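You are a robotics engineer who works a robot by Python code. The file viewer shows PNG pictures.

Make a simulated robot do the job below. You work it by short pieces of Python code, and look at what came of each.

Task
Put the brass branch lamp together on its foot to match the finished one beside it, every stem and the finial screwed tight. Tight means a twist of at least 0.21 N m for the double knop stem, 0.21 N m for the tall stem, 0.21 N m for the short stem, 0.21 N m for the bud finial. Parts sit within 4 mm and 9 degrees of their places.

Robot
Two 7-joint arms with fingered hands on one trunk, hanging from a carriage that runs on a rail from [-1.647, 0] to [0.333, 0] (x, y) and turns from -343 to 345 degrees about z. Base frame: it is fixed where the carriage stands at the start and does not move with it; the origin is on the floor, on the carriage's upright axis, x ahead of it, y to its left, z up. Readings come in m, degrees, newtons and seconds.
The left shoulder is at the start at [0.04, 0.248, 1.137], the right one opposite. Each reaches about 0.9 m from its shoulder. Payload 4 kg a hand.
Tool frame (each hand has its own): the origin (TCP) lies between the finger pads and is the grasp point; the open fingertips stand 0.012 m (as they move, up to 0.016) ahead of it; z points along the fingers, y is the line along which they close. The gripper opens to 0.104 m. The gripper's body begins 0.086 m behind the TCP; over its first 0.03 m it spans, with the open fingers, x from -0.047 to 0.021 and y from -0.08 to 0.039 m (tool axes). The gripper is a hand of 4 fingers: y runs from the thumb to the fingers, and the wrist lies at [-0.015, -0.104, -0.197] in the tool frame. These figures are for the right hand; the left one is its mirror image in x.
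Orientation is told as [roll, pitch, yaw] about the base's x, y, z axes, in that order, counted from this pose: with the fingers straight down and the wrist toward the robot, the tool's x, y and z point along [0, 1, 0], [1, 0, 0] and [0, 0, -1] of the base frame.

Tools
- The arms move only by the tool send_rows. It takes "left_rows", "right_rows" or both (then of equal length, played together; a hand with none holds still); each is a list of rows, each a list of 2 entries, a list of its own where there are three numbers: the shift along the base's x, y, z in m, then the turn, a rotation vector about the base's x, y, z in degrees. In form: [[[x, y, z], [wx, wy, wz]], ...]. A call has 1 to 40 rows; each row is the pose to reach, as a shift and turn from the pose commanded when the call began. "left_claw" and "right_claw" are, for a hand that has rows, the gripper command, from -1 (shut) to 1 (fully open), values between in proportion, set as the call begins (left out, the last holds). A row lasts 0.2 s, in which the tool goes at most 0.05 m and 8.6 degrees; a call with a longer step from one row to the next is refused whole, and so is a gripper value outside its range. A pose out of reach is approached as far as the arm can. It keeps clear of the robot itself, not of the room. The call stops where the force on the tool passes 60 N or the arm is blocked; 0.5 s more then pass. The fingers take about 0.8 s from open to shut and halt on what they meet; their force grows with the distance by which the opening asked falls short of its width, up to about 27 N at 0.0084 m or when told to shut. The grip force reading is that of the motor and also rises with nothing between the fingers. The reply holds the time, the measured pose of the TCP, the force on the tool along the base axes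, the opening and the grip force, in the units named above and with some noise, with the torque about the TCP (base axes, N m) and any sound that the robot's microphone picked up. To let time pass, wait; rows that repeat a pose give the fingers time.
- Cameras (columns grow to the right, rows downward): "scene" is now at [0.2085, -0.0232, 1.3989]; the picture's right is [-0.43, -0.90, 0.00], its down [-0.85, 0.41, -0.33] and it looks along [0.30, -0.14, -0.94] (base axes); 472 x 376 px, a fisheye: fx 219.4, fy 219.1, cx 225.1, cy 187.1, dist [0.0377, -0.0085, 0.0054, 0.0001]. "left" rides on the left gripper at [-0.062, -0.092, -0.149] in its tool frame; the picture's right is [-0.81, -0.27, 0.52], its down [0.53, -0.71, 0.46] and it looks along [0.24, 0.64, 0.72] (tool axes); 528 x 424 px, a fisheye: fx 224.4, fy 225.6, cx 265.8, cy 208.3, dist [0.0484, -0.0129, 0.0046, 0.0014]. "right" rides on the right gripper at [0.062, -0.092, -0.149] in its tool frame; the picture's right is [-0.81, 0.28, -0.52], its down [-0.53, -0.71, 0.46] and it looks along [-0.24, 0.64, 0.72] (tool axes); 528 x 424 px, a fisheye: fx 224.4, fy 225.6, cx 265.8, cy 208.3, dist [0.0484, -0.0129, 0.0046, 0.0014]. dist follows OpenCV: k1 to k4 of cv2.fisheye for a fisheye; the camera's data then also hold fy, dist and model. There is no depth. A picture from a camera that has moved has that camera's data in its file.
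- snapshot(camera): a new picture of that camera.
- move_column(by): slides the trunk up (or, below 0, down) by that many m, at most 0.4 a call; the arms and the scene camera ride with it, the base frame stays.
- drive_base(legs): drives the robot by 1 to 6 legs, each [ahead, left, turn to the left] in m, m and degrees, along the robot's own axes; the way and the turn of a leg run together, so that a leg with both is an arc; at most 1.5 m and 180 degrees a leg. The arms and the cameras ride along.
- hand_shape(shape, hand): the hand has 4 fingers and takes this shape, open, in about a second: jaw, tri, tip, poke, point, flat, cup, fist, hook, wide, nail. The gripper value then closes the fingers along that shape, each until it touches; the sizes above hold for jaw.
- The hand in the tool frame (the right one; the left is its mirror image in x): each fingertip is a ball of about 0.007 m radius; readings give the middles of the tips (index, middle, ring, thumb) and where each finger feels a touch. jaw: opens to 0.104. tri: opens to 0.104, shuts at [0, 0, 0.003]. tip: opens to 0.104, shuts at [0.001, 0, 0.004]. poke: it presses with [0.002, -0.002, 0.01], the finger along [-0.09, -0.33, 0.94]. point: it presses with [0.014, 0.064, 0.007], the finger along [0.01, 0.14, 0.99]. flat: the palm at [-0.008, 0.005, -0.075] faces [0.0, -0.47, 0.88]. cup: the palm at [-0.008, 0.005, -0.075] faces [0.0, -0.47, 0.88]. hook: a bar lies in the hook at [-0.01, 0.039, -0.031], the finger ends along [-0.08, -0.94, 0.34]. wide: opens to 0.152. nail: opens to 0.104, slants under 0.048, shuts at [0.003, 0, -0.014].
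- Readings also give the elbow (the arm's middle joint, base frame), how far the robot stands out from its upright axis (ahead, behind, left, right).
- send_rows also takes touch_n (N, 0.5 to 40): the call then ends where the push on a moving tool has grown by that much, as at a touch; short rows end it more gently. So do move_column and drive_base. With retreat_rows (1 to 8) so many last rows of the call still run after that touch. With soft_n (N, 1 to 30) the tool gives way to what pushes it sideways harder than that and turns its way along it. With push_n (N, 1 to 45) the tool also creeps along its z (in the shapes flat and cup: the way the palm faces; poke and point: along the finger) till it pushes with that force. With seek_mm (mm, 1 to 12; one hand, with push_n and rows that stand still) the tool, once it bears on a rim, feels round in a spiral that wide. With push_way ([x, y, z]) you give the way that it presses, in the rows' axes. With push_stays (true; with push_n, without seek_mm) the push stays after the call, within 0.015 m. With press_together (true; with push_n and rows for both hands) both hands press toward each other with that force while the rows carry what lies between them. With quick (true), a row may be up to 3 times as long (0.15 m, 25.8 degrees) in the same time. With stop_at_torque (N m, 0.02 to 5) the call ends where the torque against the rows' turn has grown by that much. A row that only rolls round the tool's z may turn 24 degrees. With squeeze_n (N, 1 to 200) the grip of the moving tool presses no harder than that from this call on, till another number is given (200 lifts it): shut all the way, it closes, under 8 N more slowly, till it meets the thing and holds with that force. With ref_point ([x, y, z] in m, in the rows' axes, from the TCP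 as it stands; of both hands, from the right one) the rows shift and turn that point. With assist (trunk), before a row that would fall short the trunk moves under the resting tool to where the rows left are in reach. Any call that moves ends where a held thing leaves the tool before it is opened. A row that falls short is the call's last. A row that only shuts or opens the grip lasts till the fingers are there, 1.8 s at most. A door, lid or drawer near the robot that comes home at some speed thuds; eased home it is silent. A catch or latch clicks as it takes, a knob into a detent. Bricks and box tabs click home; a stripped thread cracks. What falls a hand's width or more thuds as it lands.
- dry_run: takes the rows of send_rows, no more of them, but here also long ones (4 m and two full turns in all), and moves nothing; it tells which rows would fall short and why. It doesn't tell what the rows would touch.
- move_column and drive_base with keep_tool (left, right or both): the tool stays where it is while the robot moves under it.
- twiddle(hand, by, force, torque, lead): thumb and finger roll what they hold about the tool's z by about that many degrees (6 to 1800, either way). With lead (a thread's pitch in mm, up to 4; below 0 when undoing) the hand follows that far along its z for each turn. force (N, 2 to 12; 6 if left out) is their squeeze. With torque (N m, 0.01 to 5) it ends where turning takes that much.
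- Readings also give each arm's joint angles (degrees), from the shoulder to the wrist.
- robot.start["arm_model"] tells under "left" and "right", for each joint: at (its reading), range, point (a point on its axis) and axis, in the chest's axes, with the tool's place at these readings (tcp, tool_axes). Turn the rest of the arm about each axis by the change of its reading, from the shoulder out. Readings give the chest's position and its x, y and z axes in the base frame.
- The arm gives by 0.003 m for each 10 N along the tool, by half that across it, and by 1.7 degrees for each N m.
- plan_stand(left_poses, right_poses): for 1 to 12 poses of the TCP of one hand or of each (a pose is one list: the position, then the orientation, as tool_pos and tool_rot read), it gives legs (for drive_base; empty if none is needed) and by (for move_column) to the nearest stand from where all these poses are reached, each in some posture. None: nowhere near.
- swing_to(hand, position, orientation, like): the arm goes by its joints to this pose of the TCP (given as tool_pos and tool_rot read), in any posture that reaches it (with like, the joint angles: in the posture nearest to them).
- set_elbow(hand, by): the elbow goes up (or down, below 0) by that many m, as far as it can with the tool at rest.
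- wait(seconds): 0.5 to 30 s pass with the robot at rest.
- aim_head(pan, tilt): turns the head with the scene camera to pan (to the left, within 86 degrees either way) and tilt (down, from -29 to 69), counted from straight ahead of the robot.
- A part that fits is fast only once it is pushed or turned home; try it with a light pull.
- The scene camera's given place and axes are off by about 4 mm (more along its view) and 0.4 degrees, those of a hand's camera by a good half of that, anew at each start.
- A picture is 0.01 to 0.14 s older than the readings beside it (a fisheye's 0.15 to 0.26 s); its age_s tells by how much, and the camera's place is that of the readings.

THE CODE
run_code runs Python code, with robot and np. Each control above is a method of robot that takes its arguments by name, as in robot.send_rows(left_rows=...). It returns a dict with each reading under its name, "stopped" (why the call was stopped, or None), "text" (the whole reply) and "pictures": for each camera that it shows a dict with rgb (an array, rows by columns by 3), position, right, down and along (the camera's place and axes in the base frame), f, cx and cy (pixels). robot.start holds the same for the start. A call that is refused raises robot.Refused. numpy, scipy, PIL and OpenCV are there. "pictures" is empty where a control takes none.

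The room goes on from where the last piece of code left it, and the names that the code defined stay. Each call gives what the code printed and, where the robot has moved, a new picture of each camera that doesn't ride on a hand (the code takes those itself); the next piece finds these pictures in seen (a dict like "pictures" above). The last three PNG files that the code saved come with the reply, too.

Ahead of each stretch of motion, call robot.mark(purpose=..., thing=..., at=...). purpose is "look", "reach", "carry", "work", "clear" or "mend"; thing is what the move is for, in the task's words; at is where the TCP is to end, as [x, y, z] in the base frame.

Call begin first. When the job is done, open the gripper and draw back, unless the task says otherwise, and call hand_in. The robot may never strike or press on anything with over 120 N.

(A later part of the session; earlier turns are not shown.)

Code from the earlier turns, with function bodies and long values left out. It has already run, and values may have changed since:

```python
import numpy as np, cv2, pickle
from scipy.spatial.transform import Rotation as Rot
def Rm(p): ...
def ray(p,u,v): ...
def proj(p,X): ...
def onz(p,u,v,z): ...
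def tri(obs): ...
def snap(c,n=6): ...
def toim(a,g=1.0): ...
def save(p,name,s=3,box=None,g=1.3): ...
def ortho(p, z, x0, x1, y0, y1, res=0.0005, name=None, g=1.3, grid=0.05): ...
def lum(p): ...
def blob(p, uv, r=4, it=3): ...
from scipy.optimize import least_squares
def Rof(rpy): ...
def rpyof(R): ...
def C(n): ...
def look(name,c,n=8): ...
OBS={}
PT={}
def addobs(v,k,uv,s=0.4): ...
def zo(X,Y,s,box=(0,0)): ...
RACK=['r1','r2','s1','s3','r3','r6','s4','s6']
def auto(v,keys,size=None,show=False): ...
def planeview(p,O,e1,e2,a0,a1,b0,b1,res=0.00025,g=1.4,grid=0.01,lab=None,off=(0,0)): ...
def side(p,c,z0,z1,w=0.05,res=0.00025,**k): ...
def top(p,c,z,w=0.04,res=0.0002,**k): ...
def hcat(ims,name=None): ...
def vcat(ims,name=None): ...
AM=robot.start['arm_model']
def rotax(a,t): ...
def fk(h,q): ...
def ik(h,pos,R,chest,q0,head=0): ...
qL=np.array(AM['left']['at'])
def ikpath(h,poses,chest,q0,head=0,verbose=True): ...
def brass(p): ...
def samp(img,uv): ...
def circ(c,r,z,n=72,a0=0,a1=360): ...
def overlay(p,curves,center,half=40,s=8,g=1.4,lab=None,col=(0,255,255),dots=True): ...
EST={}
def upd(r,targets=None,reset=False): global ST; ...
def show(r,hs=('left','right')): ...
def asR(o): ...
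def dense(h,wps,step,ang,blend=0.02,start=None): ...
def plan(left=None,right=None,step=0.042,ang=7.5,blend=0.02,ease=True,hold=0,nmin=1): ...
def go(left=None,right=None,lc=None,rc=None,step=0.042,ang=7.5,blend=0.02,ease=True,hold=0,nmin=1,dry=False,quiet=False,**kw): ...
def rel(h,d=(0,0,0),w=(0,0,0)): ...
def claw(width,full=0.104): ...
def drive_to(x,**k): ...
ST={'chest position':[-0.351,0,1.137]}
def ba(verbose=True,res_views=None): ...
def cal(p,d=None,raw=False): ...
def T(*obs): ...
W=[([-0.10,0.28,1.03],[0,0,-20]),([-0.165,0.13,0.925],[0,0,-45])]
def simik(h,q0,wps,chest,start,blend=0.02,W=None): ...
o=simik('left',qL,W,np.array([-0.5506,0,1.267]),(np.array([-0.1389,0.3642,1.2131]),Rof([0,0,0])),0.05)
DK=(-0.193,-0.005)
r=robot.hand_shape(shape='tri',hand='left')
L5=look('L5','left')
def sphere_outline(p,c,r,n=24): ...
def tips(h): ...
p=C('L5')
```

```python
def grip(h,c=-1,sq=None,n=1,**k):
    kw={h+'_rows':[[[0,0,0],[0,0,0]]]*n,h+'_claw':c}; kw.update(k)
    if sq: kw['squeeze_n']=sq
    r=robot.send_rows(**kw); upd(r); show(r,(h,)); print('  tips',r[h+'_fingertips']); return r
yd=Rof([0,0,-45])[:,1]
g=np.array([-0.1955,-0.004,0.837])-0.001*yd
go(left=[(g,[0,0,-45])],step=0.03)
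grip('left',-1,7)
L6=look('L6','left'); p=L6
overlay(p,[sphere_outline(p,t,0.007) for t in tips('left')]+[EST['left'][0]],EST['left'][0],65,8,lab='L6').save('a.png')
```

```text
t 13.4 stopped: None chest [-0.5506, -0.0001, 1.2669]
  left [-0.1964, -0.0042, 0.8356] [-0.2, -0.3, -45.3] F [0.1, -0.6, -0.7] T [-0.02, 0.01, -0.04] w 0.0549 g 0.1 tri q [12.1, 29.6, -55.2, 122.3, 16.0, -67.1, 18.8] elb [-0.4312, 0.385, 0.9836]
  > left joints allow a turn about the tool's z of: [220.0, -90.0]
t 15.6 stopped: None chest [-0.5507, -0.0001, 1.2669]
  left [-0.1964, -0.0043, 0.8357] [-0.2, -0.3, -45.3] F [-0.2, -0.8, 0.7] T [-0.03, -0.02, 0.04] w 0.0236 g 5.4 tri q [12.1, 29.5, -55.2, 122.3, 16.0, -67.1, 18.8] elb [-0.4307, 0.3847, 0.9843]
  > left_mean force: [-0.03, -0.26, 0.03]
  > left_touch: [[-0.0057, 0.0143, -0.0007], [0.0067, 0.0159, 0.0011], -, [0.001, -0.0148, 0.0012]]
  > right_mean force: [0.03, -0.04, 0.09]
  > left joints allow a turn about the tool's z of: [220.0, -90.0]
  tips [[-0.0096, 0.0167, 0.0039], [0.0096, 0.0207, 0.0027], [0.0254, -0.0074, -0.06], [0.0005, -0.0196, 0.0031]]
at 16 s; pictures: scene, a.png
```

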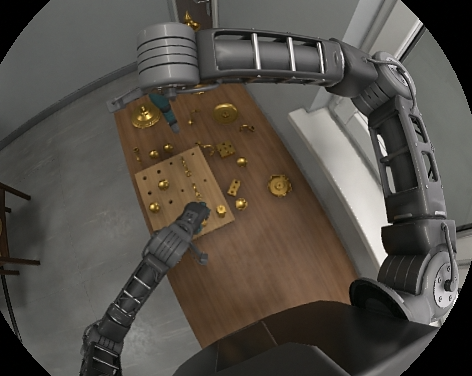

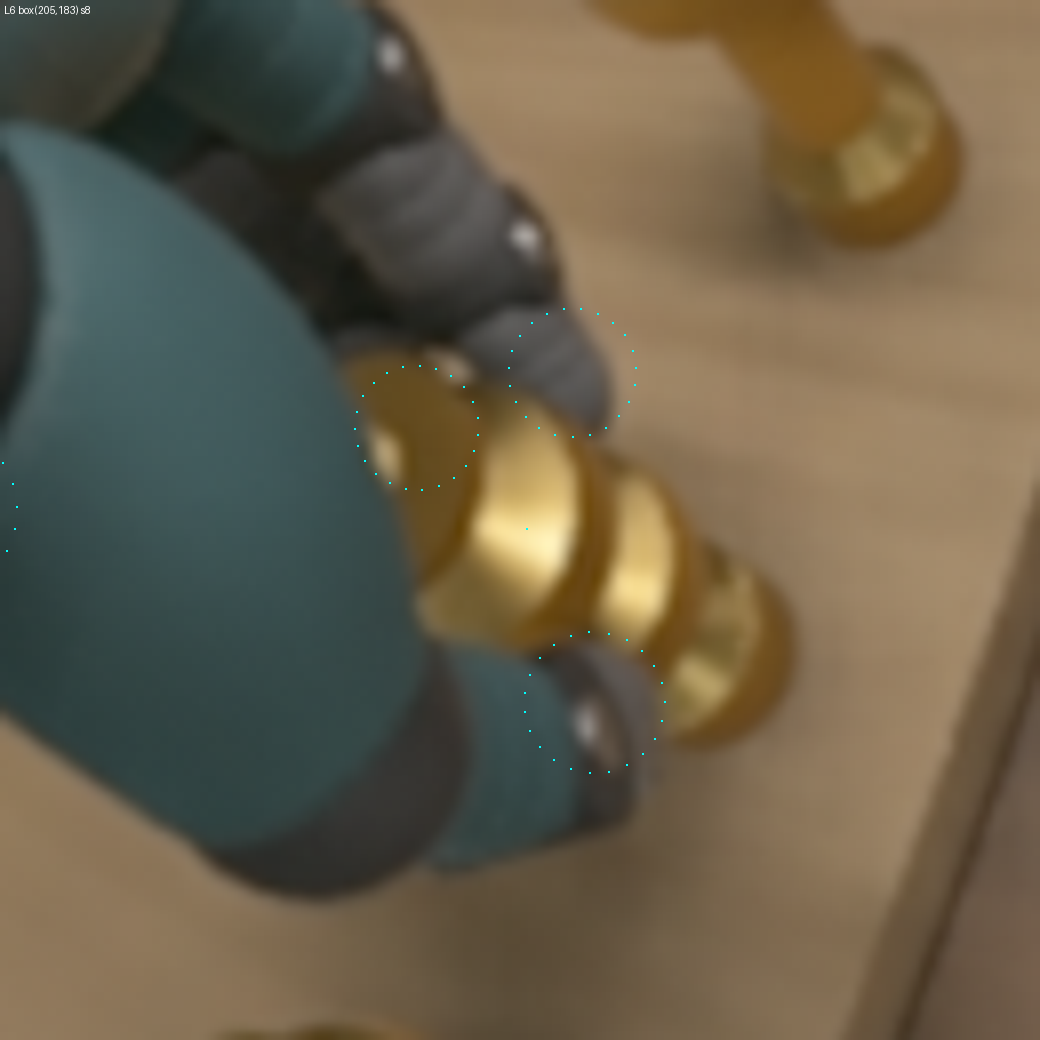

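```python
robot.mark(purpose="carry",thing="double knop stem",at=[0.37,0.04,0.86])
go(left=[rel('left',[0,0,0.09])],lc=-1,squeeze_n=20,step=0.025,hold=2); print(ST['left_fingertips'])
L7=look('L7','left'); p=L7
overlay(p,[],EST['left'][0],75,7,lab='L7').save('a.png')
def boxd(P,lo,hi):
    return np.linalg.norm(np.maximum(np.maximum(np.array(lo)-P,P-np.array(hi)),0),axis=-1)
def clear(h,q,chest):
    p,R,pts,ax=fk(h,q); pts=pts+chest; p=p+chest
    t=np.linspace(0,1,9)[:,None]
    P=np.vstack([pts[1]+(pts[3]-pts[1])*t,pts[3]+(pts[5]-pts[3])*t]); r=np.array([.055]*8+[.065,.065]+[.05]*7+[.06])
    wall=np.minimum.reduce([boxd(P,[-0.07,-2,0],[2,-0.455,3]),boxd(P,[-3,-2,0],[2,-0.455,0.98]),boxd(P,[-3,-2,0.945],[-0.025,-0.393,0.985]),boxd(P,[-3,-2,0],[2,-0.55,3])])-r
    tab=boxd(P,[-1,-0.44,0],[0.56,0.19,0.83])-r; st=boxd(P,[-0.215,-0.09,0],[-0.175,0.15,0.905])-r
    dl=np.hypot(P[:,0]-0.436,P[:,1]+0.241)
    fl=np.minimum(np.hypot(np.maximum(dl-0.115,0),np.maximum(P[:,2]-0.94,0)),np.minimum(np.hypot(np.maximum(dl-0.095,0),np.maximum(P[:,2]-1.08,0)),np.hypot(np.maximum(dl-0.02,0),np.maximum(P[:,2]-1.15,0))))-r
    return wall.min(),min(tab.min(),st.min()),fl.min()
def simrep(h,wps,chest=None,q0=None,start=None,blend=0.02,lab=''):
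    chest=np.array(ST['chest position'] if chest is None else chest); q0=ST[h+'_joint angles'] if q0 is None else q0
    if start is None:
        p,R,_,_=fk(h,np.array(q0)); start=(p+chest,R)
    o=simik(h,q0,wps,chest,start,blend); cl=np.array([clear(h,q,chest) for q,e in o[::2]+o[-1:]]); Q=np.array([q for q,e in o]); rg=np.array(AM[h]['range'])
    m=np.minimum(Q-rg[:,0],rg[:,1]-Q).min(0)
    print(lab,h,'clr wall/table/lamp',np.round(cl.min(0),3),'end elbow',np.round(o[-1][1],3),'q',np.round(o[-1][0]),'margin j%d %.0f'%(m.argmin()+1,m.min()))
    return o[-1][0]
print(clear('right',np.array(ST['right_joint angles']),np.array(ST['chest position'])))
for xb in(-0.5,-0.45,-0.4):
  for yaw in(0,30):
    ch=[xb,0,1.267]
    q=simrep('right',[([0.194,-0.277,0.83],[0,0,yaw]),([0.194,-0.277,0.765],[0,0,yaw])],ch,lab='xb%.2f yaw%d to tray'%(xb,yaw))
    q=simrep('right',[([0.194,-0.277,0.87],[0,0,yaw]),([xb+0.62,0.04,0.87],[0,0,20])],ch,q,lab='   carry')
    q=simrep('right',[([0.37,0.04,0.81],[0,0,20]),([0.37,0.04,0.88],[0,0,20]),([0.27,-0.09,0.92],[0,0,20])],[-0.25,0,1.267],q,lab='   place+park')
```

```text
t 17.2 stopped: None chest [-0.5507, 0.0, 1.2669]
  left [-0.1954, -0.0039, 0.9274] [-0.2, -0.3, -45.3] F [-0.1, 0.0, -3.8] T [0.0, -0.01, -0.03] w 0.0204 g 20.3 tri q [17.9, 27.4, -51.5, 131.8, 21.7, -81.7, 20.2] elb [-0.4003, 0.3755, 0.9896]
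  > left_mean force: [-0.38, 0.02, -2.77]
  > left_touch: [[-0.0063, 0.0135, 0.0008], [0.0061, 0.0169, 0.0045], -, [0.0011, -0.0133, -0.0009]]
  > right_mean force: [0.01, 0.04, 0.04]
  > left joints allow a turn about the tool's z of: [130.0, -80.0]
[[-0.0085, 0.0151, 0.0048], [0.0096, 0.0207, 0.0027], [0.0257, -0.004, -0.0651], [0.0, -0.0167, 0.0017]]
(np.float64(0.09698734104497458), np.float64(0.38189999999999996), np.float64(0.5028279104578599))
xb-0.50 yaw0 to tray right clr wall/table/lamp [0.025 0.072 0.176] end elbow [-0.202 -0.395  1.132] q [  63.   32.  -94.   54. -129.   31. -133.] margin j6 24
   carry right clr wall/table/lamp [0.025 0.072 0.176] end elbow [-0.156 -0.297  1.159] q [  71.   14.  -95.   74. -137.   52. -123.] margin j5 27
   place+park right clr wall/table/lamp [-0.063  0.128  0.113] end elbow [ 0.032 -0.453  1.191] q [  73.   44.  -95.  112. -141.   58. -118.] margin j5 23
xb-0.50 yaw30 to tray right clr wall/table/lamp [0.003 0.072 0.166] end elbow [-0.204 -0.382  1.117] q [  59.   30.  -81.   41.  -83.   31. -212.] margin j7 -40
   carry right clr wall/table/lamp [0.003 0.072 0.166] end elbow [-0.159 -0.297  1.151] q [  69.   14.  -92.   74. -138.   53. -125.] margin j7 -40
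   place+park right clr wall/table/lamp [-0.063  0.128  0.113] end elbow [ 0.029 -0.453  1.183] q [  71.   44.  -92.  112. -141.   59. -119.] margin j5 23
xb-0.45 yaw0 to tray right clr wall/table/lamp [0.007 0.072 0.176] end elbow [-0.178 -0.438  1.14 ] q [  62.   41.  -96.   71. -140.   35. -120.] margin j5 24
   carry right clr wall/table/lamp [0.004 0.072 0.176] end elbow [-0.106 -0.297  1.16 ] q [  71.   14.  -95.   74. -137.   51. -123.] margin j5 24
   place+park right clr wall/table/lamp [-0.063  0.128  0.113] end elbow [ 0.033 -0.453  1.193] q [  74.   44.  -96.  112. -140.   58. -117.] margin j5 24
xb-0.45 yaw30 to tray right clr wall/table/lamp [-0.012  0.072  0.166] end elbow [-0.18  -0.439  1.136] q [  60.   41.  -91.   62.  -92.   25. -193.] margin j7 -21
   carry right clr wall/table/lamp [-0.018  0.072  0.166] end elbow [-0.109 -0.297  1.151] q [  69.   14.  -92.   74. -138.   53. -125.] margin j7 -21
   place+park right clr wall/table/lamp [-0.063  0.128  0.113] end elbow [ 0.029 -0.453  1.182] q [  71.   44.  -92.  112. -141.   59. -119.] margin j5 23
xb-0.40 yaw0 to tray right clr wall/table/lamp [-0.035  0.072  0.176] end elbow [-0.153 -0.47   1.147] q [  61.   48.  -97.   84. -149.   38. -110.] margin j5 15
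   carry right clr wall/table/lamp [-0.022  0.072  0.176] end elbow [-0.055 -0.297  1.161] q [  71.   14.  -95.   74. -136.   51. -123.] margin j5 15
   place+park right clr wall/table/lamp [-0.063  0.128  0.113] end elbow [ 0.033 -0.453  1.195] q [  74.   44.  -96.  112. -140.   58. -117.] margin j5 24
xb-0.40 yaw30 to tray right clr wall/table/lamp [-0.035  0.072  0.166] end elbow [-0.153 -0.474  1.155] q [  63.   49.  -99.   77. -106.   21. -174.] margin j7 -2
   carry right clr wall/table/lamp [-0.037  0.072  0.165] end elbow [-0.059 -0.297  1.151] q [  69.   14.  -92.   74. -138.   53. -125.] margin j7 -2
   place+park right clr wall/table/lamp [-0.063  0.128  0.113] end elbow [ 0.029 -0.453  1.182] q [  71.   44.  -92.  112. -141.   59. -119.] margin j5 23
at 17 s; pictures: scene, a.png
```

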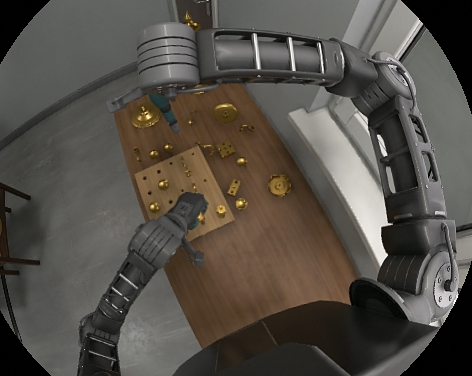

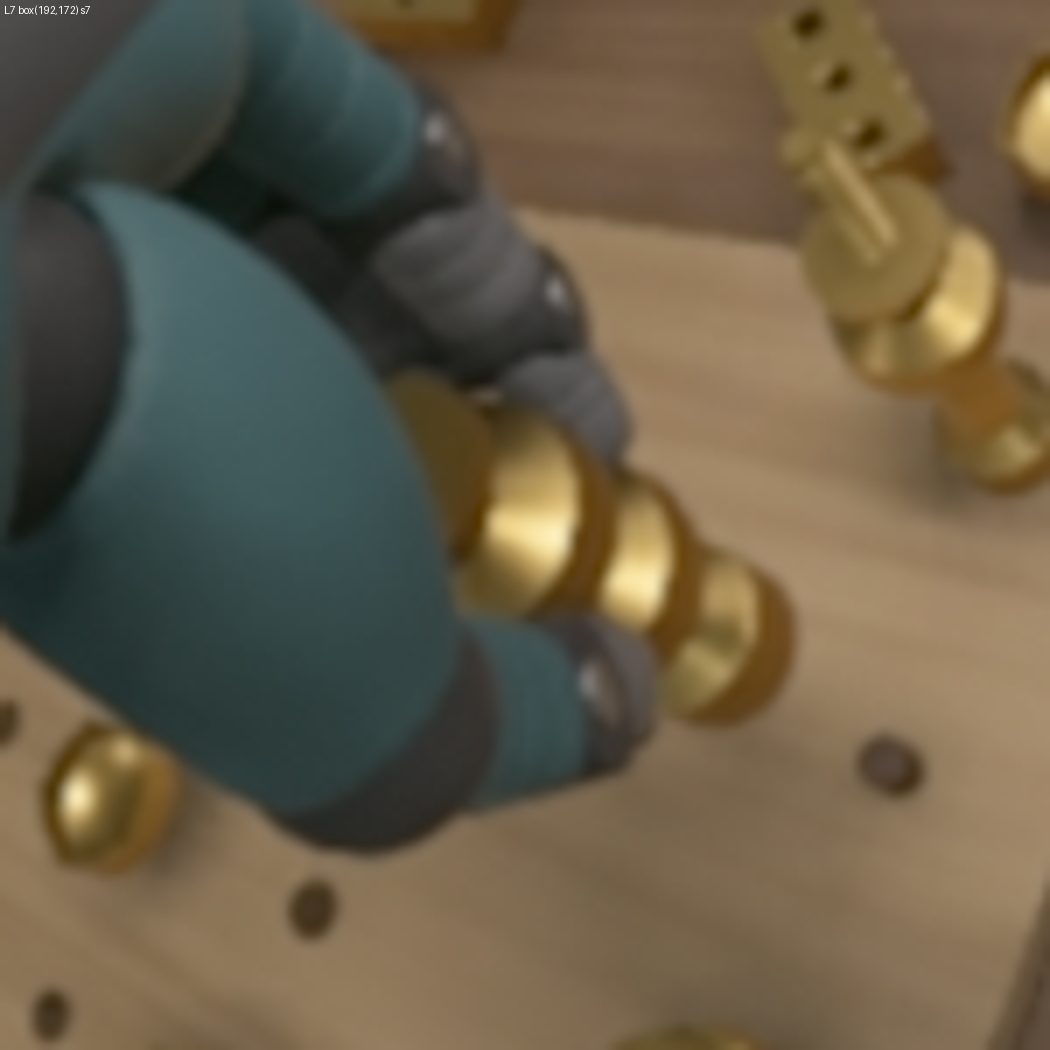

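```python
def ik_elbow(h,pos,rpy,chest,ey,q0):
    chest=np.array(chest); R=Rof(rpy); rg=np.array(AM[h]['range'])
    def f(q):
        p,Rr,pts,_=fk(h,q)
        return np.concatenate([(p+chest-pos)*1000,Rot.from_matrix(Rr@R.T).as_rotvec()*200,[(pts[3][1]-ey)*100]])
    s=least_squares(f,q0,bounds=(rg[:,0]+2,rg[:,1]-2)); return s.x,np.linalg.norm(s.fun)
qlow=np.array([30,5,10,90,-10,70,0.])
for ey in(-0.28,-0.25,-0.22):
    print('--- ey',ey)
    ch=[-0.27,0,1.267]
    q,e=ik_elbow('right',[0.194,-0.277,0.85],[0,0,0],ch,ey,qlow); print(np.round(q),e,fk('right',q)[2][3]+ch)
    for ch0 in([-0.55,0,1.267],ch):
        qs=np.linspace(ST['right_joint angles'],q,21); print(' swing clr',np.round(np.array([clear('right',a,np.array(ch0)) for a in qs]).min(0),3))
    print(np.round(np.array([fk('right',a)[0]+ch for a in qs[::4]]),2).tolist())
    q=simrep('right',[([0.194,-0.277,0.765],[0,0,0]),([0.194,-0.277,0.87],[0,0,0]),([0.37,0.04,0.87],[0,0,30]),([0.37,0.04,0.81],[0,0,30])],ch,q,lab='tray')
    q=simrep('right',[([0.37,0.04,0.88],[0,0,30]),([0.27,-0.11,0.90],[0,0,20])],ch,q,lab='park')
    ch2=[-0.55,0,1.267]
    q=simrep('right',[([0.034,-0.2,0.87],[0,0,0]),([0.034,-0.2,0.77],[0,0,0]),([0.034,-0.2,0.87],[0,0,0]),([0.02,-0.05,0.95],[0,0,20])],ch2,q,lab='hub')
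    q=simrep('right',[([0.37,0.04,0.95],[0,0,20]),([0.37,0.04,0.88],[0,0,20]),([0.37,0.04,0.95],[0,0,20]),([0.27,-0.11,0.95],[0,0,20])],ch,q,lab='place')
    q=simrep('right',[([-0.122,-0.158,0.87],[0,0,40]),([-0.122,-0.158,0.77],[0,0,40]),([-0.122,-0.158,0.87],[0,0,40]),([0.02,-0.05,1.05],[0,0,20])],ch2,q,lab='bar')
    q=simrep('right',[([0.37,0.04,1.06],[0,0,20]),([0.37,0.04,1.0],[0,0,20]),([0.37,0.04,1.06],[0,0,20]),([0.27,-0.11,1.05],[0,0,20])],ch,q,lab='place')
    q=simrep('right',[([-0.19,-0.32,0.87],[0,0,-20]),([-0.19,-0.32,0.77],[0,0,-20]),([-0.19,-0.32,0.87],[0,0,-20]),([0.02,-0.05,1.1],[0,0,20])],ch2,q,lab='bowl')
    q=simrep('right',[([0.37,0.04,1.12],[0,0,20]),([0.37,0.04,1.07],[0,0,20]),([0.37,0.04,1.12],[0,0,20]),([0.27,-0.11,1.1],[0,0,20])],ch,q,lab='place')
```

```text
--- ey -0.28
[ -8.   5.   5. 120.   7. -75.  -1.] 4.560389027545876e-13 [-0.2473 -0.28    0.943 ]
 swing clr [0.015 0.048 0.413]
 swing clr [0.004 0.048 0.143]
[[0.27, -0.04, 1.16], [0.14, 0.15, 1.22], [0.16, 0.12, 1.4], [0.32, -0.06, 1.38], [0.37, -0.23, 1.11], [0.19, -0.28, 0.85]]
tray right clr wall/table/lamp [0.048 0.047 0.094] end elbow [-0.037 -0.164  1.018] q [ 32. -13. -19.  58.   5. -57.  -8.] margin j2 10
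park right clr wall/table/lamp [0.094 0.06  0.097] end elbow [-0.137 -0.234  0.955] q [ 11.  -1. -13. 108.   5. -82.  -6.] margin j2 10
hub right clr wall/table/lamp [0.085 0.058 0.334] end elbow [-0.368 -0.195  0.979] q [ 21.  -8. -17. 101.   0. -87.  -2.] margin j2 15
place right clr wall/table/lamp [0.102 0.067 0.119] end elbow [-0.116 -0.226  0.962] q [ 15.  -3. -12. 111.   5. -90.  -6.] margin j2 7
bar right clr wall/table/lamp [0.035 0.048 0.395] end elbow [-0.318 -0.189  1.01 ] q [  31.   -9.  -17.  105.    2. -100.    0.] margin j2 14
place right clr wall/table/lamp [0.111 0.096 0.165] end elbow [-0.059 -0.217  0.991] q [  26.   -4.  -12.  115.    6. -105.   -4.] margin j2 6
bowl right clr wall/table/lamp [0.035 0.046 0.42 ] end elbow [-0.295 -0.173  1.033] q [  37.  -12.  -15.  105.    0. -106.   -1.] margin j4 5
place right clr wall/table/lamp [0.131 0.119 0.204] end elbow [-0.03  -0.2    1.014] q [  33.   -8.  -10.  115.    4. -112.   -5.] margin j6 3
--- ey -0.25
[ -8.  -0.   7. 120.   5. -76.  -7.] 1.7032842022131448e-13 [-0.2444 -0.25    0.9413]
 swing clr [0.031 0.046 0.414]
 swing clr [0.004 0.046 0.143]
[[0.27, -0.04, 1.16], [0.14, 0.15, 1.23], [0.15, 0.13, 1.42], [0.32, -0.07, 1.4], [0.37, -0.24, 1.12], [0.19, -0.28, 0.85]]
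tray right clr wall/table/lamp [0.065 0.046 0.094] end elbow [-0.042 -0.153  1.019] q [ 32. -16. -15.  58.   2. -57. -11.] margin j2 7
park right clr wall/table/lamp [0.12  0.061 0.097] end elbow [-0.142 -0.208  0.956] q [ 10.  -6. -10. 108.   2. -82. -10.] margin j2 7
hub right clr wall/table/lamp [0.107 0.059 0.334] end elbow [-0.375 -0.173  0.98 ] q [ 20. -12. -14. 101.  -3. -86.  -6.] margin j2 11
place right clr wall/table/lamp [0.128 0.068 0.119] end elbow [-0.122 -0.2    0.963] q [ 14.  -8.  -9. 111.   1. -90. -10.] margin j2 4
bar right clr wall/table/lamp [0.066 0.046 0.395] end elbow [-0.326 -0.167  1.011] q [  30.  -13.  -14.  105.   -3. -100.   -4.] margin j2 10
place right clr wall/table/lamp [0.136 0.097 0.165] end elbow [-0.064 -0.192  0.992] q [  26.   -9.   -9.  115.    1. -105.   -8.] margin j2 3
bowl right clr wall/table/lamp [0.035 0.047 0.42 ] end elbow [-0.303 -0.151  1.035] q [  36.  -16.  -12.  105.   -4. -106.   -5.] margin j4 5
place right clr wall/table/lamp [0.155 0.121 0.207] end elbow [-0.035 -0.175  1.016] q [  32.  -12.   -7.  115.   -1. -112.  -10.] margin j2 0
--- ey -0.22
[ -7.  -6.  10. 120.   3. -76. -12.] 3.3080739057405164e-13 [-0.2395 -0.22    0.9424]
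 swing clr [0.047 0.047 0.413]
 swing clr [0.004 0.047 0.143]
[[0.27, -0.04, 1.16], [0.13, 0.16, 1.24], [0.14, 0.13, 1.43], [0.31, -0.08, 1.42], [0.37, -0.25, 1.13], [0.19, -0.28, 0.85]]
tray right clr wall/table/lamp [0.072 0.044 0.094] end elbow [-0.046 -0.141  1.02 ] q [ 31. -18. -11.  58.  -1. -57. -14.] margin j2 4
park right clr wall/table/lamp [0.146 0.045 0.097] end elbow [-0.147 -0.182  0.959] q [ 10. -11.  -6. 108.  -1. -82. -15.] margin j2 4
hub right clr wall/table/lamp [0.118 0.062 0.334] end elbow [-0.382 -0.149  0.984] q [ 19. -17. -10. 101.  -7. -86. -10.] margin j2 6
place right clr wall/table/lamp [0.154 0.05  0.119] end elbow [-0.126 -0.173  0.967] q [ 14. -13.  -6. 111.  -2. -90. -15.] margin j2 0
bar right clr wall/table/lamp [0.096 0.047 0.395] end elbow [-0.334 -0.143  1.014] q [  29.  -18.  -11.  105.   -7. -100.   -9.] margin j2 5
place right clr wall/table/lamp [0.162 0.093 0.165] end elbow [-0.07  -0.166  0.995] q [  25.  -14.   -6.  115.   -3. -105.  -13.] margin j2 -1
bowl right clr wall/table/lamp [0.035 0.051 0.42 ] end elbow [-0.311 -0.128  1.038] q [  35.  -21.   -9.  105.   -9. -106.  -10.] margin j2 2
place right clr wall/table/lamp [0.181 0.121 0.211] end elbow [-0.041 -0.15   1.02 ] q [  32.  -17.   -5.  115.   -6. -111.  -15.] margin j2 -3
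at 17 s; pictures: none, as the robot has not moved
```

```python
ch=np.array(ST['chest position']); q00=np.array(ST['right_joint angles'])
def devline(qa,qb,h='right'):
    P=np.array([fk(h,a)[0] for a in np.linspace(qa,qb,25)]); a,b=P[0],P[-1]
    t=np.clip((P-a)@(b-a)/max((b-a)@(b-a),1e-9),0,1); return np.linalg.norm(P-(a+t[:,None]*(b-a)),axis=1).max(),min(a[2],b[2])-P[:,2].min()
for S in (None,([0.12,-0.05,1.16],[0,-20,15]),([0.15,-0.03,1.2],[0,-35,20]),([0.16,0.0,1.22],[0,-40,30])):
    qs=q00 if S is None else simrep('right',[S])
    for E in(([0.13,-0.10,0.98],[0,0,10]),([0.16,-0.10,1.02],[0,-20,15]),([0.14,-0.13,0.92],[0,0,0])):
        qe,e=ik_elbow('right',np.array(E[0]),E[1],ch,-0.225,np.array([30,-5,-10,70,0,-60,0.]))
        cl=np.array([clear('right',a,ch) for a in np.linspace(qs,qe,21)]).min(0)
        print('   E',E,np.round(qe),round(e,1),'dev/sink',np.round(devline(qs,qe),3),'clr',np.round(cl,3))
simrep('left',[([-0.15,0.03,0.95],[0,0,-45]),([-0.03,0.24,0.95],[0,0,-45])])
```

```text
E ([0.13, -0.1, 0.98], [0, 0, 10]) [ 40.  -3. -15.  79.   4. -82.   7.] 0.0 dev/sink [0.365 0.   ] clr [0.097 0.135 0.28 ]
   E ([0.16, -0.1, 1.02], [0, -20, 15]) [ 34.  -3. -11.  87.   6. -64.  -2.] 0.0 dev/sink [0.36 0.  ] clr [0.092 0.12  0.297]
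   E ([0.14, -0.13, 0.92], [0, 0, 0]) [ 36.  -3. -13.  74.  -3. -74.  14.] 0.0 dev/sink [0.344 0.   ] clr [0.096 0.129 0.259]
 right clr wall/table/lamp [0.082 0.365 0.397] end elbow [-0.224 -0.403  1.268] q [  90.   34.  -83.   96. -135.   60. -122.] margin j6 24
   E ([0.13, -0.1, 0.98], [0, 0, 10]) [ 40.  -3. -15.  79.   4. -82.   7.] 0.0 dev/sink [0.321 0.   ] clr [0.082 0.135 0.28 ]
   E ([0.16, -0.1, 1.02], [0, -20, 15]) [ 34.  -3. -11.  87.   6. -64.  -2.] 0.0 dev/sink [0.323 0.   ] clr [0.082 0.12  0.297]
   E ([0.14, -0.13, 0.92], [0, 0, 0]) [ 36.  -3. -13.  74.  -3. -74.  14.] 0.0 dev/sink [0.296 0.   ] clr [0.082 0.129 0.259]
 right clr wall/table/lamp [0.08  0.359 0.389] end elbow [-0.225 -0.405  1.262] q [  88.   34.  -83.   96. -149.   48. -117.] margin j5 15
   E ([0.13, -0.1, 0.98], [0, 0, 10]) [ 40.  -3. -15.  79.   4. -82.   7.] 0.0 dev/sink [0.284 0.   ] clr [0.08  0.135 0.28 ]
   E ([0.16, -0.1, 1.02], [0, -20, 15]) [ 34.  -3. -11.  87.   6. -64.  -2.] 0.0 dev/sink [0.285 0.   ] clr [0.08  0.12  0.297]
   E ([0.14, -0.13, 0.92], [0, 0, 0]) [ 36.  -3. -13.  74.  -3. -74.  14.] 0.0 dev/sink [0.256 0.   ] clr [0.08  0.129 0.259]
 right clr wall/table/lamp [0.082 0.361 0.372] end elbow [-0.221 -0.397  1.256] q [  87.   32.  -80.   91. -146.   35. -125.] margin j5 18
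   E ([0.13, -0.1, 0.98], [0, 0, 10]) [ 40.  -3. -15.  79.   4. -82.   7.] 0.0 dev/sink [0.255 0.   ] clr [0.088 0.135 0.28 ]
   E ([0.16, -0.1, 1.02], [0, -20, 15]) [ 34.  -3. -11.  87.   6. -64.  -2.] 0.0 dev/sink [0.252 0.   ] clr [0.085 0.12  0.297]
   E ([0.14, -0.13, 0.92], [0, 0, 0]) [ 36.  -3. -13.  74.  -3. -74.  14.] 0.0 dev/sink [0.228 0.   ] clr [0.088 0.129 0.259]
 left clr wall/table/lamp [0.435 0.149 0.589] end elbow [-0.399  0.483  1.071] q [ 23.  49. -24. 110.  63. -69. -14.] margin j4 12
at 17 s; pictures: none, as the robot has not moved
```

```python
go(left=[([-0.16,0.02,0.95],[0,0,-45]),([-0.01,0.22,0.92],[0,0,-55])],blend=0.04)
robot.mark(purpose="reach",thing="drip tray",at=[0.194,-0.277,0.765])
E=([0.14,-0.10,0.98],[0,0,10])
qe,e=ik_elbow('right',np.array(E[0]),E[1],ch,-0.235,np.array([30,-5,-10,70,0,-60,0.])); print(np.round(qe),e)
try:
    r=robot.swing_to(hand='right',position=E[0],orientation=E[1],like=[float(x) for x in qe]); upd(r,reset=True); show(r)
except robot.Refused as ex: print('refused',ex)
```

```text
t 19.5 stopped: None chest [-0.5508, -0.0002, 1.2669]
  left [-0.0097, 0.2199, 0.9203] [-0.1, -0.3, -55.0] F [0.0, -0.2, -2.5] T [0.01, 0.01, 0.02] w 0.0199 g 19.5 tri q [27.5, 44.4, -29.9, 100.5, 68.1, -68.2, -27.1] elb [-0.3721, 0.4634, 1.0602]
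  > left_touch: [[-0.0068, 0.0129, 0.0012], [0.0072, 0.016, 0.0044], -, [-0.0011, -0.0137, 0.0002]]
  > left joints allow a turn about the tool's z of: [160.0, -140.0]
[ 42.  -1. -18.  76.   7. -80.   8.] 4.693571980574714e-13
t 24.7 stopped: None chest [-0.5507, 0.0, 1.2665]
  left [-0.0101, 0.2202, 0.9204] [0.1, -0.3, -54.8] F [-1.1, -0.7, -2.9] T [0.01, 0.04, -0.01] w 0.0199 g 20.1 tri q [27.2, 44.1, -29.3, 100.6, 67.7, -68.6, -27.1] elb [-0.375, 0.4593, 1.0617]
  right [0.1392, -0.0991, 0.9796] [-0.1, 0.1, 10.1] F [0.4, 0.4, -1.3] T [-0.01, -0.04, 0.0] w 0.1035 g 0.1 jaw q [42.3, -0.1, -18.3, 76.7, 7.5, -80.4, 8.9] elb [-0.2677, -0.2379, 1.0446]
  > left_touch: [[-0.0083, 0.0112, 0.0005], [0.0067, 0.0158, 0.0038], -, [0.0009, -0.014, -0.0007]]
at 25 s; pictures: scene
```

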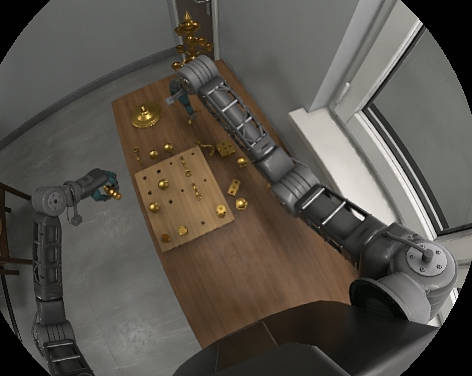

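```python
S8=look('S8','scene');R8=look('R8','right');L8=look('L8','left')
hcat([overlay(S8,[],EST['left'][0]-[0,0,0.02],25,14,lab='S8'),overlay(L8,[],EST['left'][0],70,5,lab='L8')],'a.png')
save(R8,'b.png',2.5)
q=simrep('right',[([0.14-0.28,-0.10,0.98],[0,0,10])],lab='keep')
print(clear('right',q,np.array([-0.27,0,1.267])))
ch=np.array([-0.27,0,1.267])
q=simrep('right',[([0.194,-0.277,0.85],[0,0,0]),([0.194,-0.277,0.765],[0,0,0]),([0.194,-0.277,0.87],[0,0,0]),([0.37,0.04,0.87],[0,0,30]),([0.37,0.04,0.81],[0,0,30])],ch,q,lab='tray')
```

```text
keep right clr wall/table/lamp [0.042 0.052 0.271] end elbow [-0.459 -0.286  0.947] q [   4.    9.  -26.  137.   -2. -101.   19.] margin j4 7
(np.float64(0.04234035900412153), np.float64(0.05225891239354202), np.float64(0.26981603767567663))
tray right clr wall/table/lamp [-0.03   0.052  0.094] end elbow [-0.023 -0.192  1.021] q [ 35.  -7. -30.  58.  12. -56.  -1.] margin j4 7
at 25 s; pictures: a.png, b.png
```

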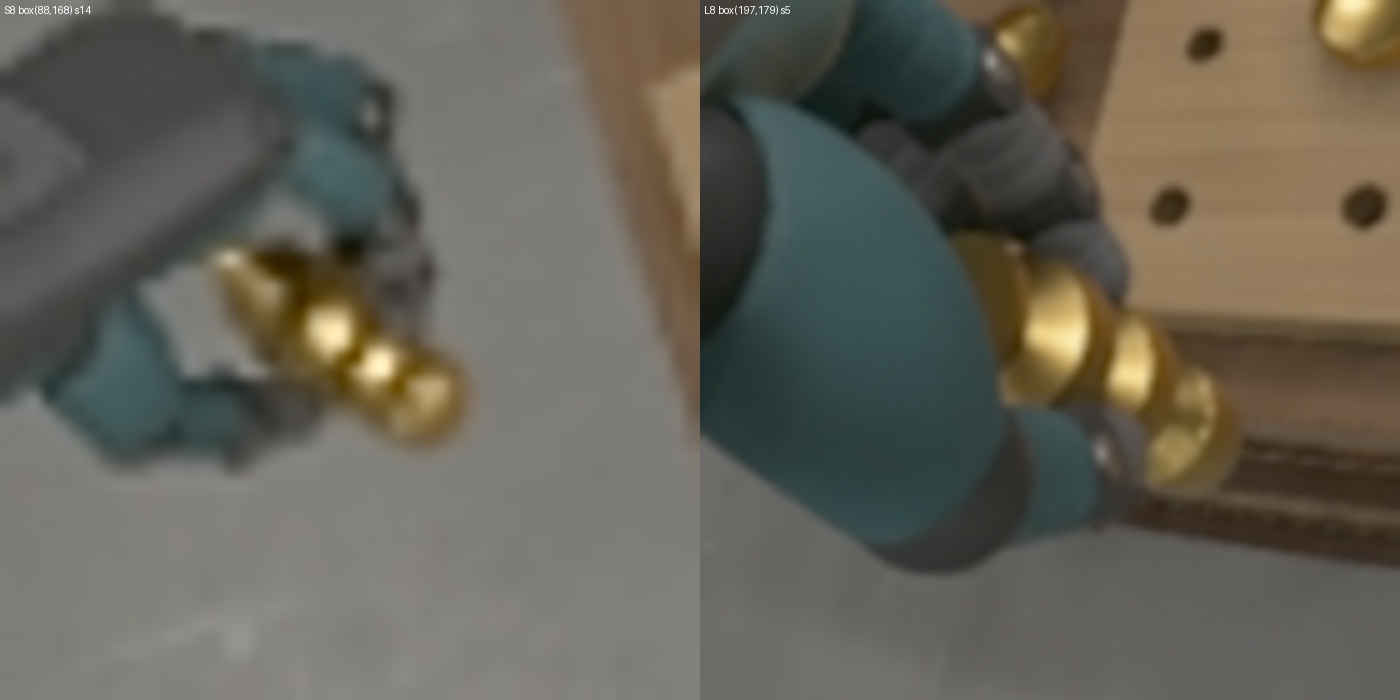

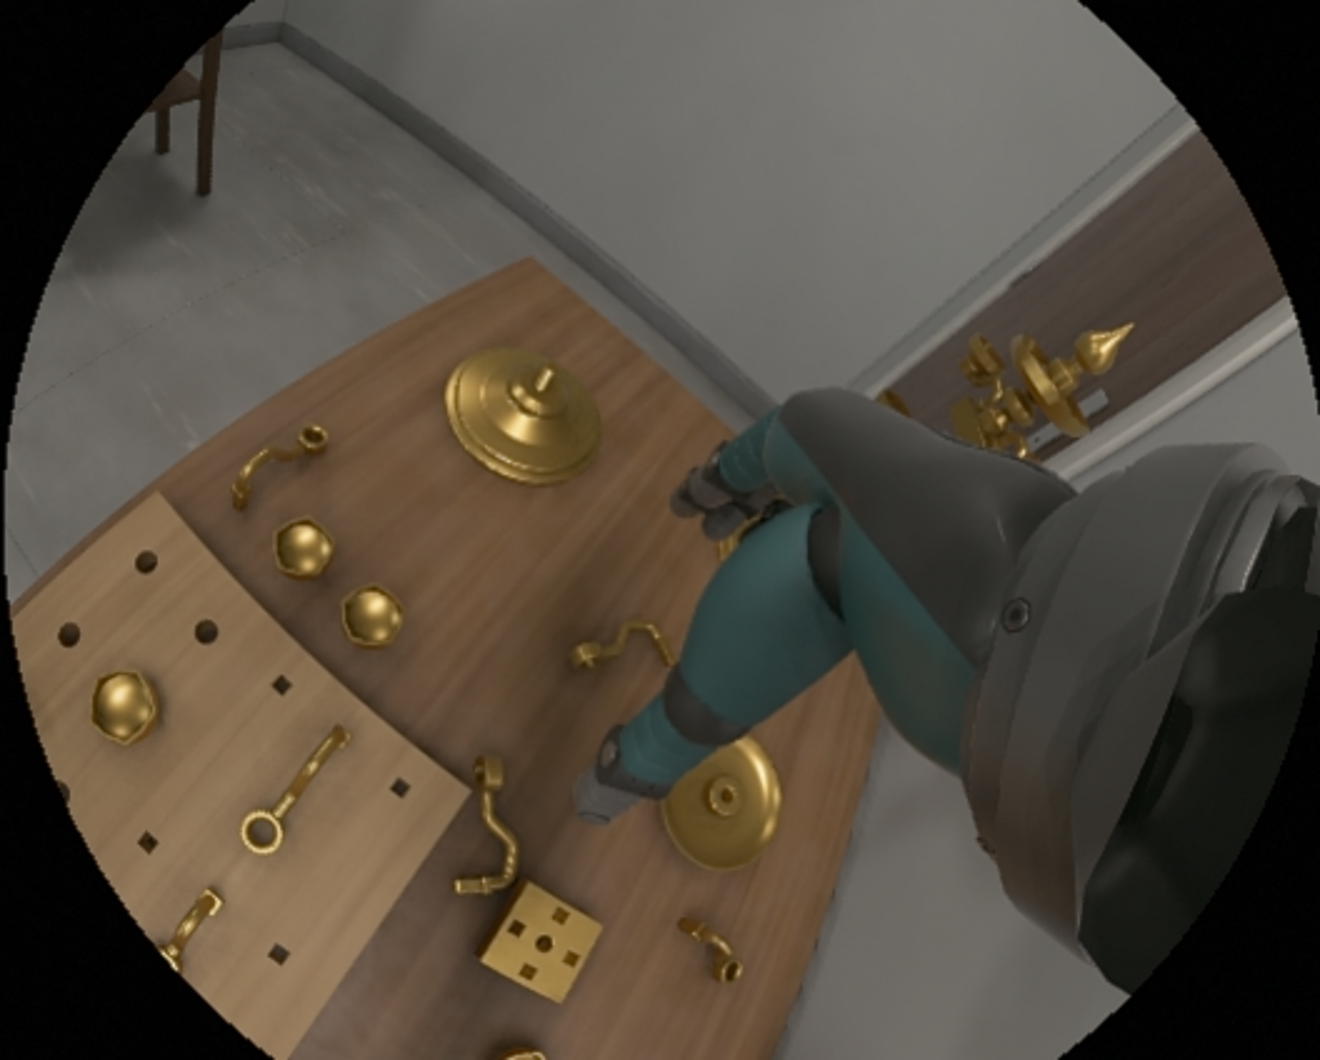

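```python
r=robot.set_elbow(hand='right',by=-0.012); upd(r); show(r,('right',))
q=simrep('right',[([0.14-0.28,-0.10,0.98],[0,0,10])],lab='keep')
ch=np.array([-0.27,0,1.267])
q=simrep('right',[([0.194,-0.277,0.85],[0,0,-10]),([0.194,-0.277,0.765],[0,0,-10]),([0.194,-0.277,0.87],[0,0,-10]),([0.37,0.04,0.87],[0,0,30]),([0.37,0.04,0.81],[0,0,30])],ch,q,lab='tray')
print(auto('R8',['r1','r2','s1','s3','r3','s4','s6','h0','hA','hB','hC','hD']),auto('L8',['r1','r2','r3','r6','s1']),auto('S8',['r1','r2','s1','s3','r3','s4','r6']))
addobs('R8','tc',zo(531,257,2.5),.7)
ba(res_views=['R8','L8','R1'])
```

```text
t 25.1 stopped: None chest [-0.5508, -0.0001, 1.2665]
  right [0.1392, -0.099, 0.9796] [-0.2, 0.0, 10.1] F [0.2, -1.1, -0.3] T [0.01, -0.02, 0.02] w 0.1035 g 0.0 jaw q [42.3, -0.1, -18.4, 76.7, 7.5, -80.4, 8.9] elb [-0.2708, -0.2387, 1.0491]
  > left_touch: [[-0.008, 0.0118, 0.0013], [0.0064, 0.0155, 0.0037], -, [0.0009, -0.0137, -0.001]]
keep right clr wall/table/lamp [0.042 0.052 0.272] end elbow [-0.459 -0.286  0.947] q [   4.    9.  -27.  137.   -2. -101.   19.] margin j4 7
tray right clr wall/table/lamp [-0.013  0.052  0.098] end elbow [-0.023 -0.193  1.021] q [ 35.  -7. -30.  58.  12. -56.  -1.] margin j4 7
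['r1', 'r2', 's1', 's3', 'r3', 's4', 's6', 'h0', 'hA', 'hB', 'hC', 'hD'] ['r1', 'r2', 'r3', 'r6', 's1'] ['r1', 'r2', 's1', 's3', 'r3', 's4', 'r6']
scene [0.6 0.9 6.4] [-0.36 -0.36  0.02] sd [1.9 2.  2.1] [0.15 0.14 0.1 ]
left [ 0.9  0.6 -0.8] [-0.2   0.01 -0.02] sd [1.2 1.2 1.7] [0.12 0.1  0.08]
right [ 0.5 -0.1 -5.3] [-0.01 -0.2  -0.2 ] sd [1.3 1.3 2. ] [0.11 0.14 0.12]
g0 [-0.1213 -0.1595  0.7777]; gA [-0.1075 -0.175   0.7778]; gB [-0.135  -0.1444  0.7775]; h0 [ 0.0361 -0.1994  0.7792]; hA [ 0.0573 -0.1989  0.7802]; hB [ 0.036  -0.1791  0.7784]; hC [ 0.015  -0.2008  0.7763]; hD [ 0.0358 -0.2209  0.7782]; k1 [-0.2285 -0.1087  0.7847]; r1 [0.0561 0.1294 0.7829]; r2 [0.056  0.0697 0.7829]; r3 [-0.0088  0.1294  0.7829]; r6 [-0.074   0.0697  0.783 ]; s1 [0.0662 0.0149 0.783 ]; s3 [ 0.066  -0.0748  0.783 ]; s4 [-0.0538  0.0149  0.783 ]; s6 [-0.0539 -0.075   0.783 ]; tc [0.5603 0.1869 0.7542]
sd r2 [1.1 1.  2. ]
R8 [ 0.1 -0.5 -0.3] [0.   0.01 0.06] maxres 0.63
L8 [ 0.5 -0.1 -0. ] [ 0.    0.03 -0.  ] maxres 0.11
R1 [ 0.3 -1.   0.3] [ 0.07  0.   -0.01] maxres 0.34
at 25 s; pictures: scene
```

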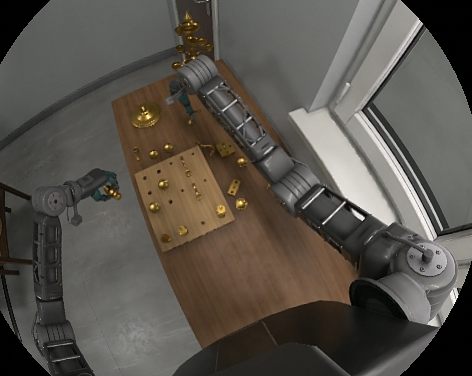

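```python
drive_to(-0.27,keep_tool='right')
r=robot.hand_shape(shape='tri',hand='right'); upd(r)
ch=np.array(ST['chest position'])
TRh=T(('R1',zo(1380,526,8,(120,270))),('S0',zo(934,207,6,(150,190))),('R8',zo(724,796,2.5)),('S1',zo(753,397,3)))
E=([TRh[0],TRh[1],0.84],[0,0,-10])
qe,e=ik_elbow('right',np.array(E[0]),E[1],ch,-0.25,np.array([-8,0,7,120,5,-76,-7.])); print(np.round(qe),e)
qs=np.array(ST['right_joint angles'])
print(devline(qs,qe),np.array([clear('right',a,ch) for a in np.linspace(qs,qe,21)]).min(0))
q=simrep('right',[([0.194,-0.277,0.765],[0,0,-10]),([0.194,-0.277,0.87],[0,0,-10]),([0.37,0.04,0.87],[0,0,30]),([0.37,0.04,0.81],[0,0,30])],ch,qe,lab='tray')
```

```text
t 31.4 stopped: None chest [-0.2671, -0.0015, 1.2667]
  left [0.2725, 0.218, 0.9199] [0.0, -0.3, -55.1] F [-0.1, 0.0, -3.0] T [0.0, -0.01, 0.02] w 0.0199 g 20.1 tri q [27.1, 44.0, -29.3, 100.5, 67.6, -68.5, -27.2] elb [-0.0859, 0.4646, 1.0633]
  right [0.1408, -0.1017, 0.9802] [-0.1, 0.1, 10.0] F [-0.2, -0.1, 0.0] T [-0.01, 0.01, 0.01] w 0.1035 g 0.0 jaw q [3.4, 8.2, -26.4, 137.0, -2.5, -101.1, 17.5] elb [-0.1822, -0.2845, 0.9463]
  > left_touch: [[-0.0076, 0.0108, 0.0019], [0.0083, 0.0147, 0.0018], -, [0.0012, -0.014, -0.0009]]
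[ 0.1963 -0.2773  0.7663] [(0.1, -0.0), (-0.3, 0.1), (0.2, 0.2), (0.1, -0.0)]
[ -9.  -0.   4. 120.  -3. -74.   6.] 3.01119955019817e-13
(np.float64(0.02688883926483358), np.float64(0.0)) [0.0454 0.0459 0.1869]
tray right clr wall/table/lamp [0.076 0.046 0.098] end elbow [-0.038 -0.162  1.016] q [ 32. -14. -18.  59.   3. -57.  -9.] margin j2 9
at 32 s; pictures: scene
```

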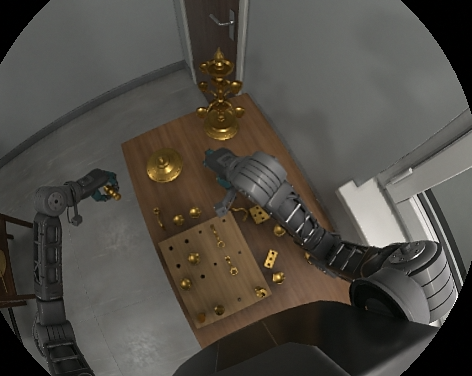

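```python
S9=look('S9','scene'); L9=look('L9','left')
r=robot.swing_to(hand='right',position=[float(x) for x in E[0]],orientation=E[1],like=[float(x) for x in qe]); upd(r,reset=True); show(r,('right',))
R10=look('R10','right'); L10=look('L10','left')
save(R10,'a.png',2.5); save(L10,'b.png',2.5)
save(S9,'c.png',9,(180,40,260,150))
```

```text
t 33.8 stopped: None chest [-0.2674, -0.0001, 1.2661]
  right [0.1965, -0.2777, 0.8403] [0.2, 0.0, -9.9] F [0.0, 0.5, -1.1] T [-0.01, 0.0, 0.03] w 0.102 g 0.0 tri q [-9.1, 13.2, -2.6, 119.6, 1.7, -73.9, 18.7] elb [-0.2482, -0.3211, 0.9481]
  > left_touch: [[-0.0069, 0.0107, 0.0008], [0.0085, 0.0151, 0.0036], -, [0.0011, -0.0138, -0.0008]]
at 34 s; pictures: scene, a.png, b.png, c.png
```

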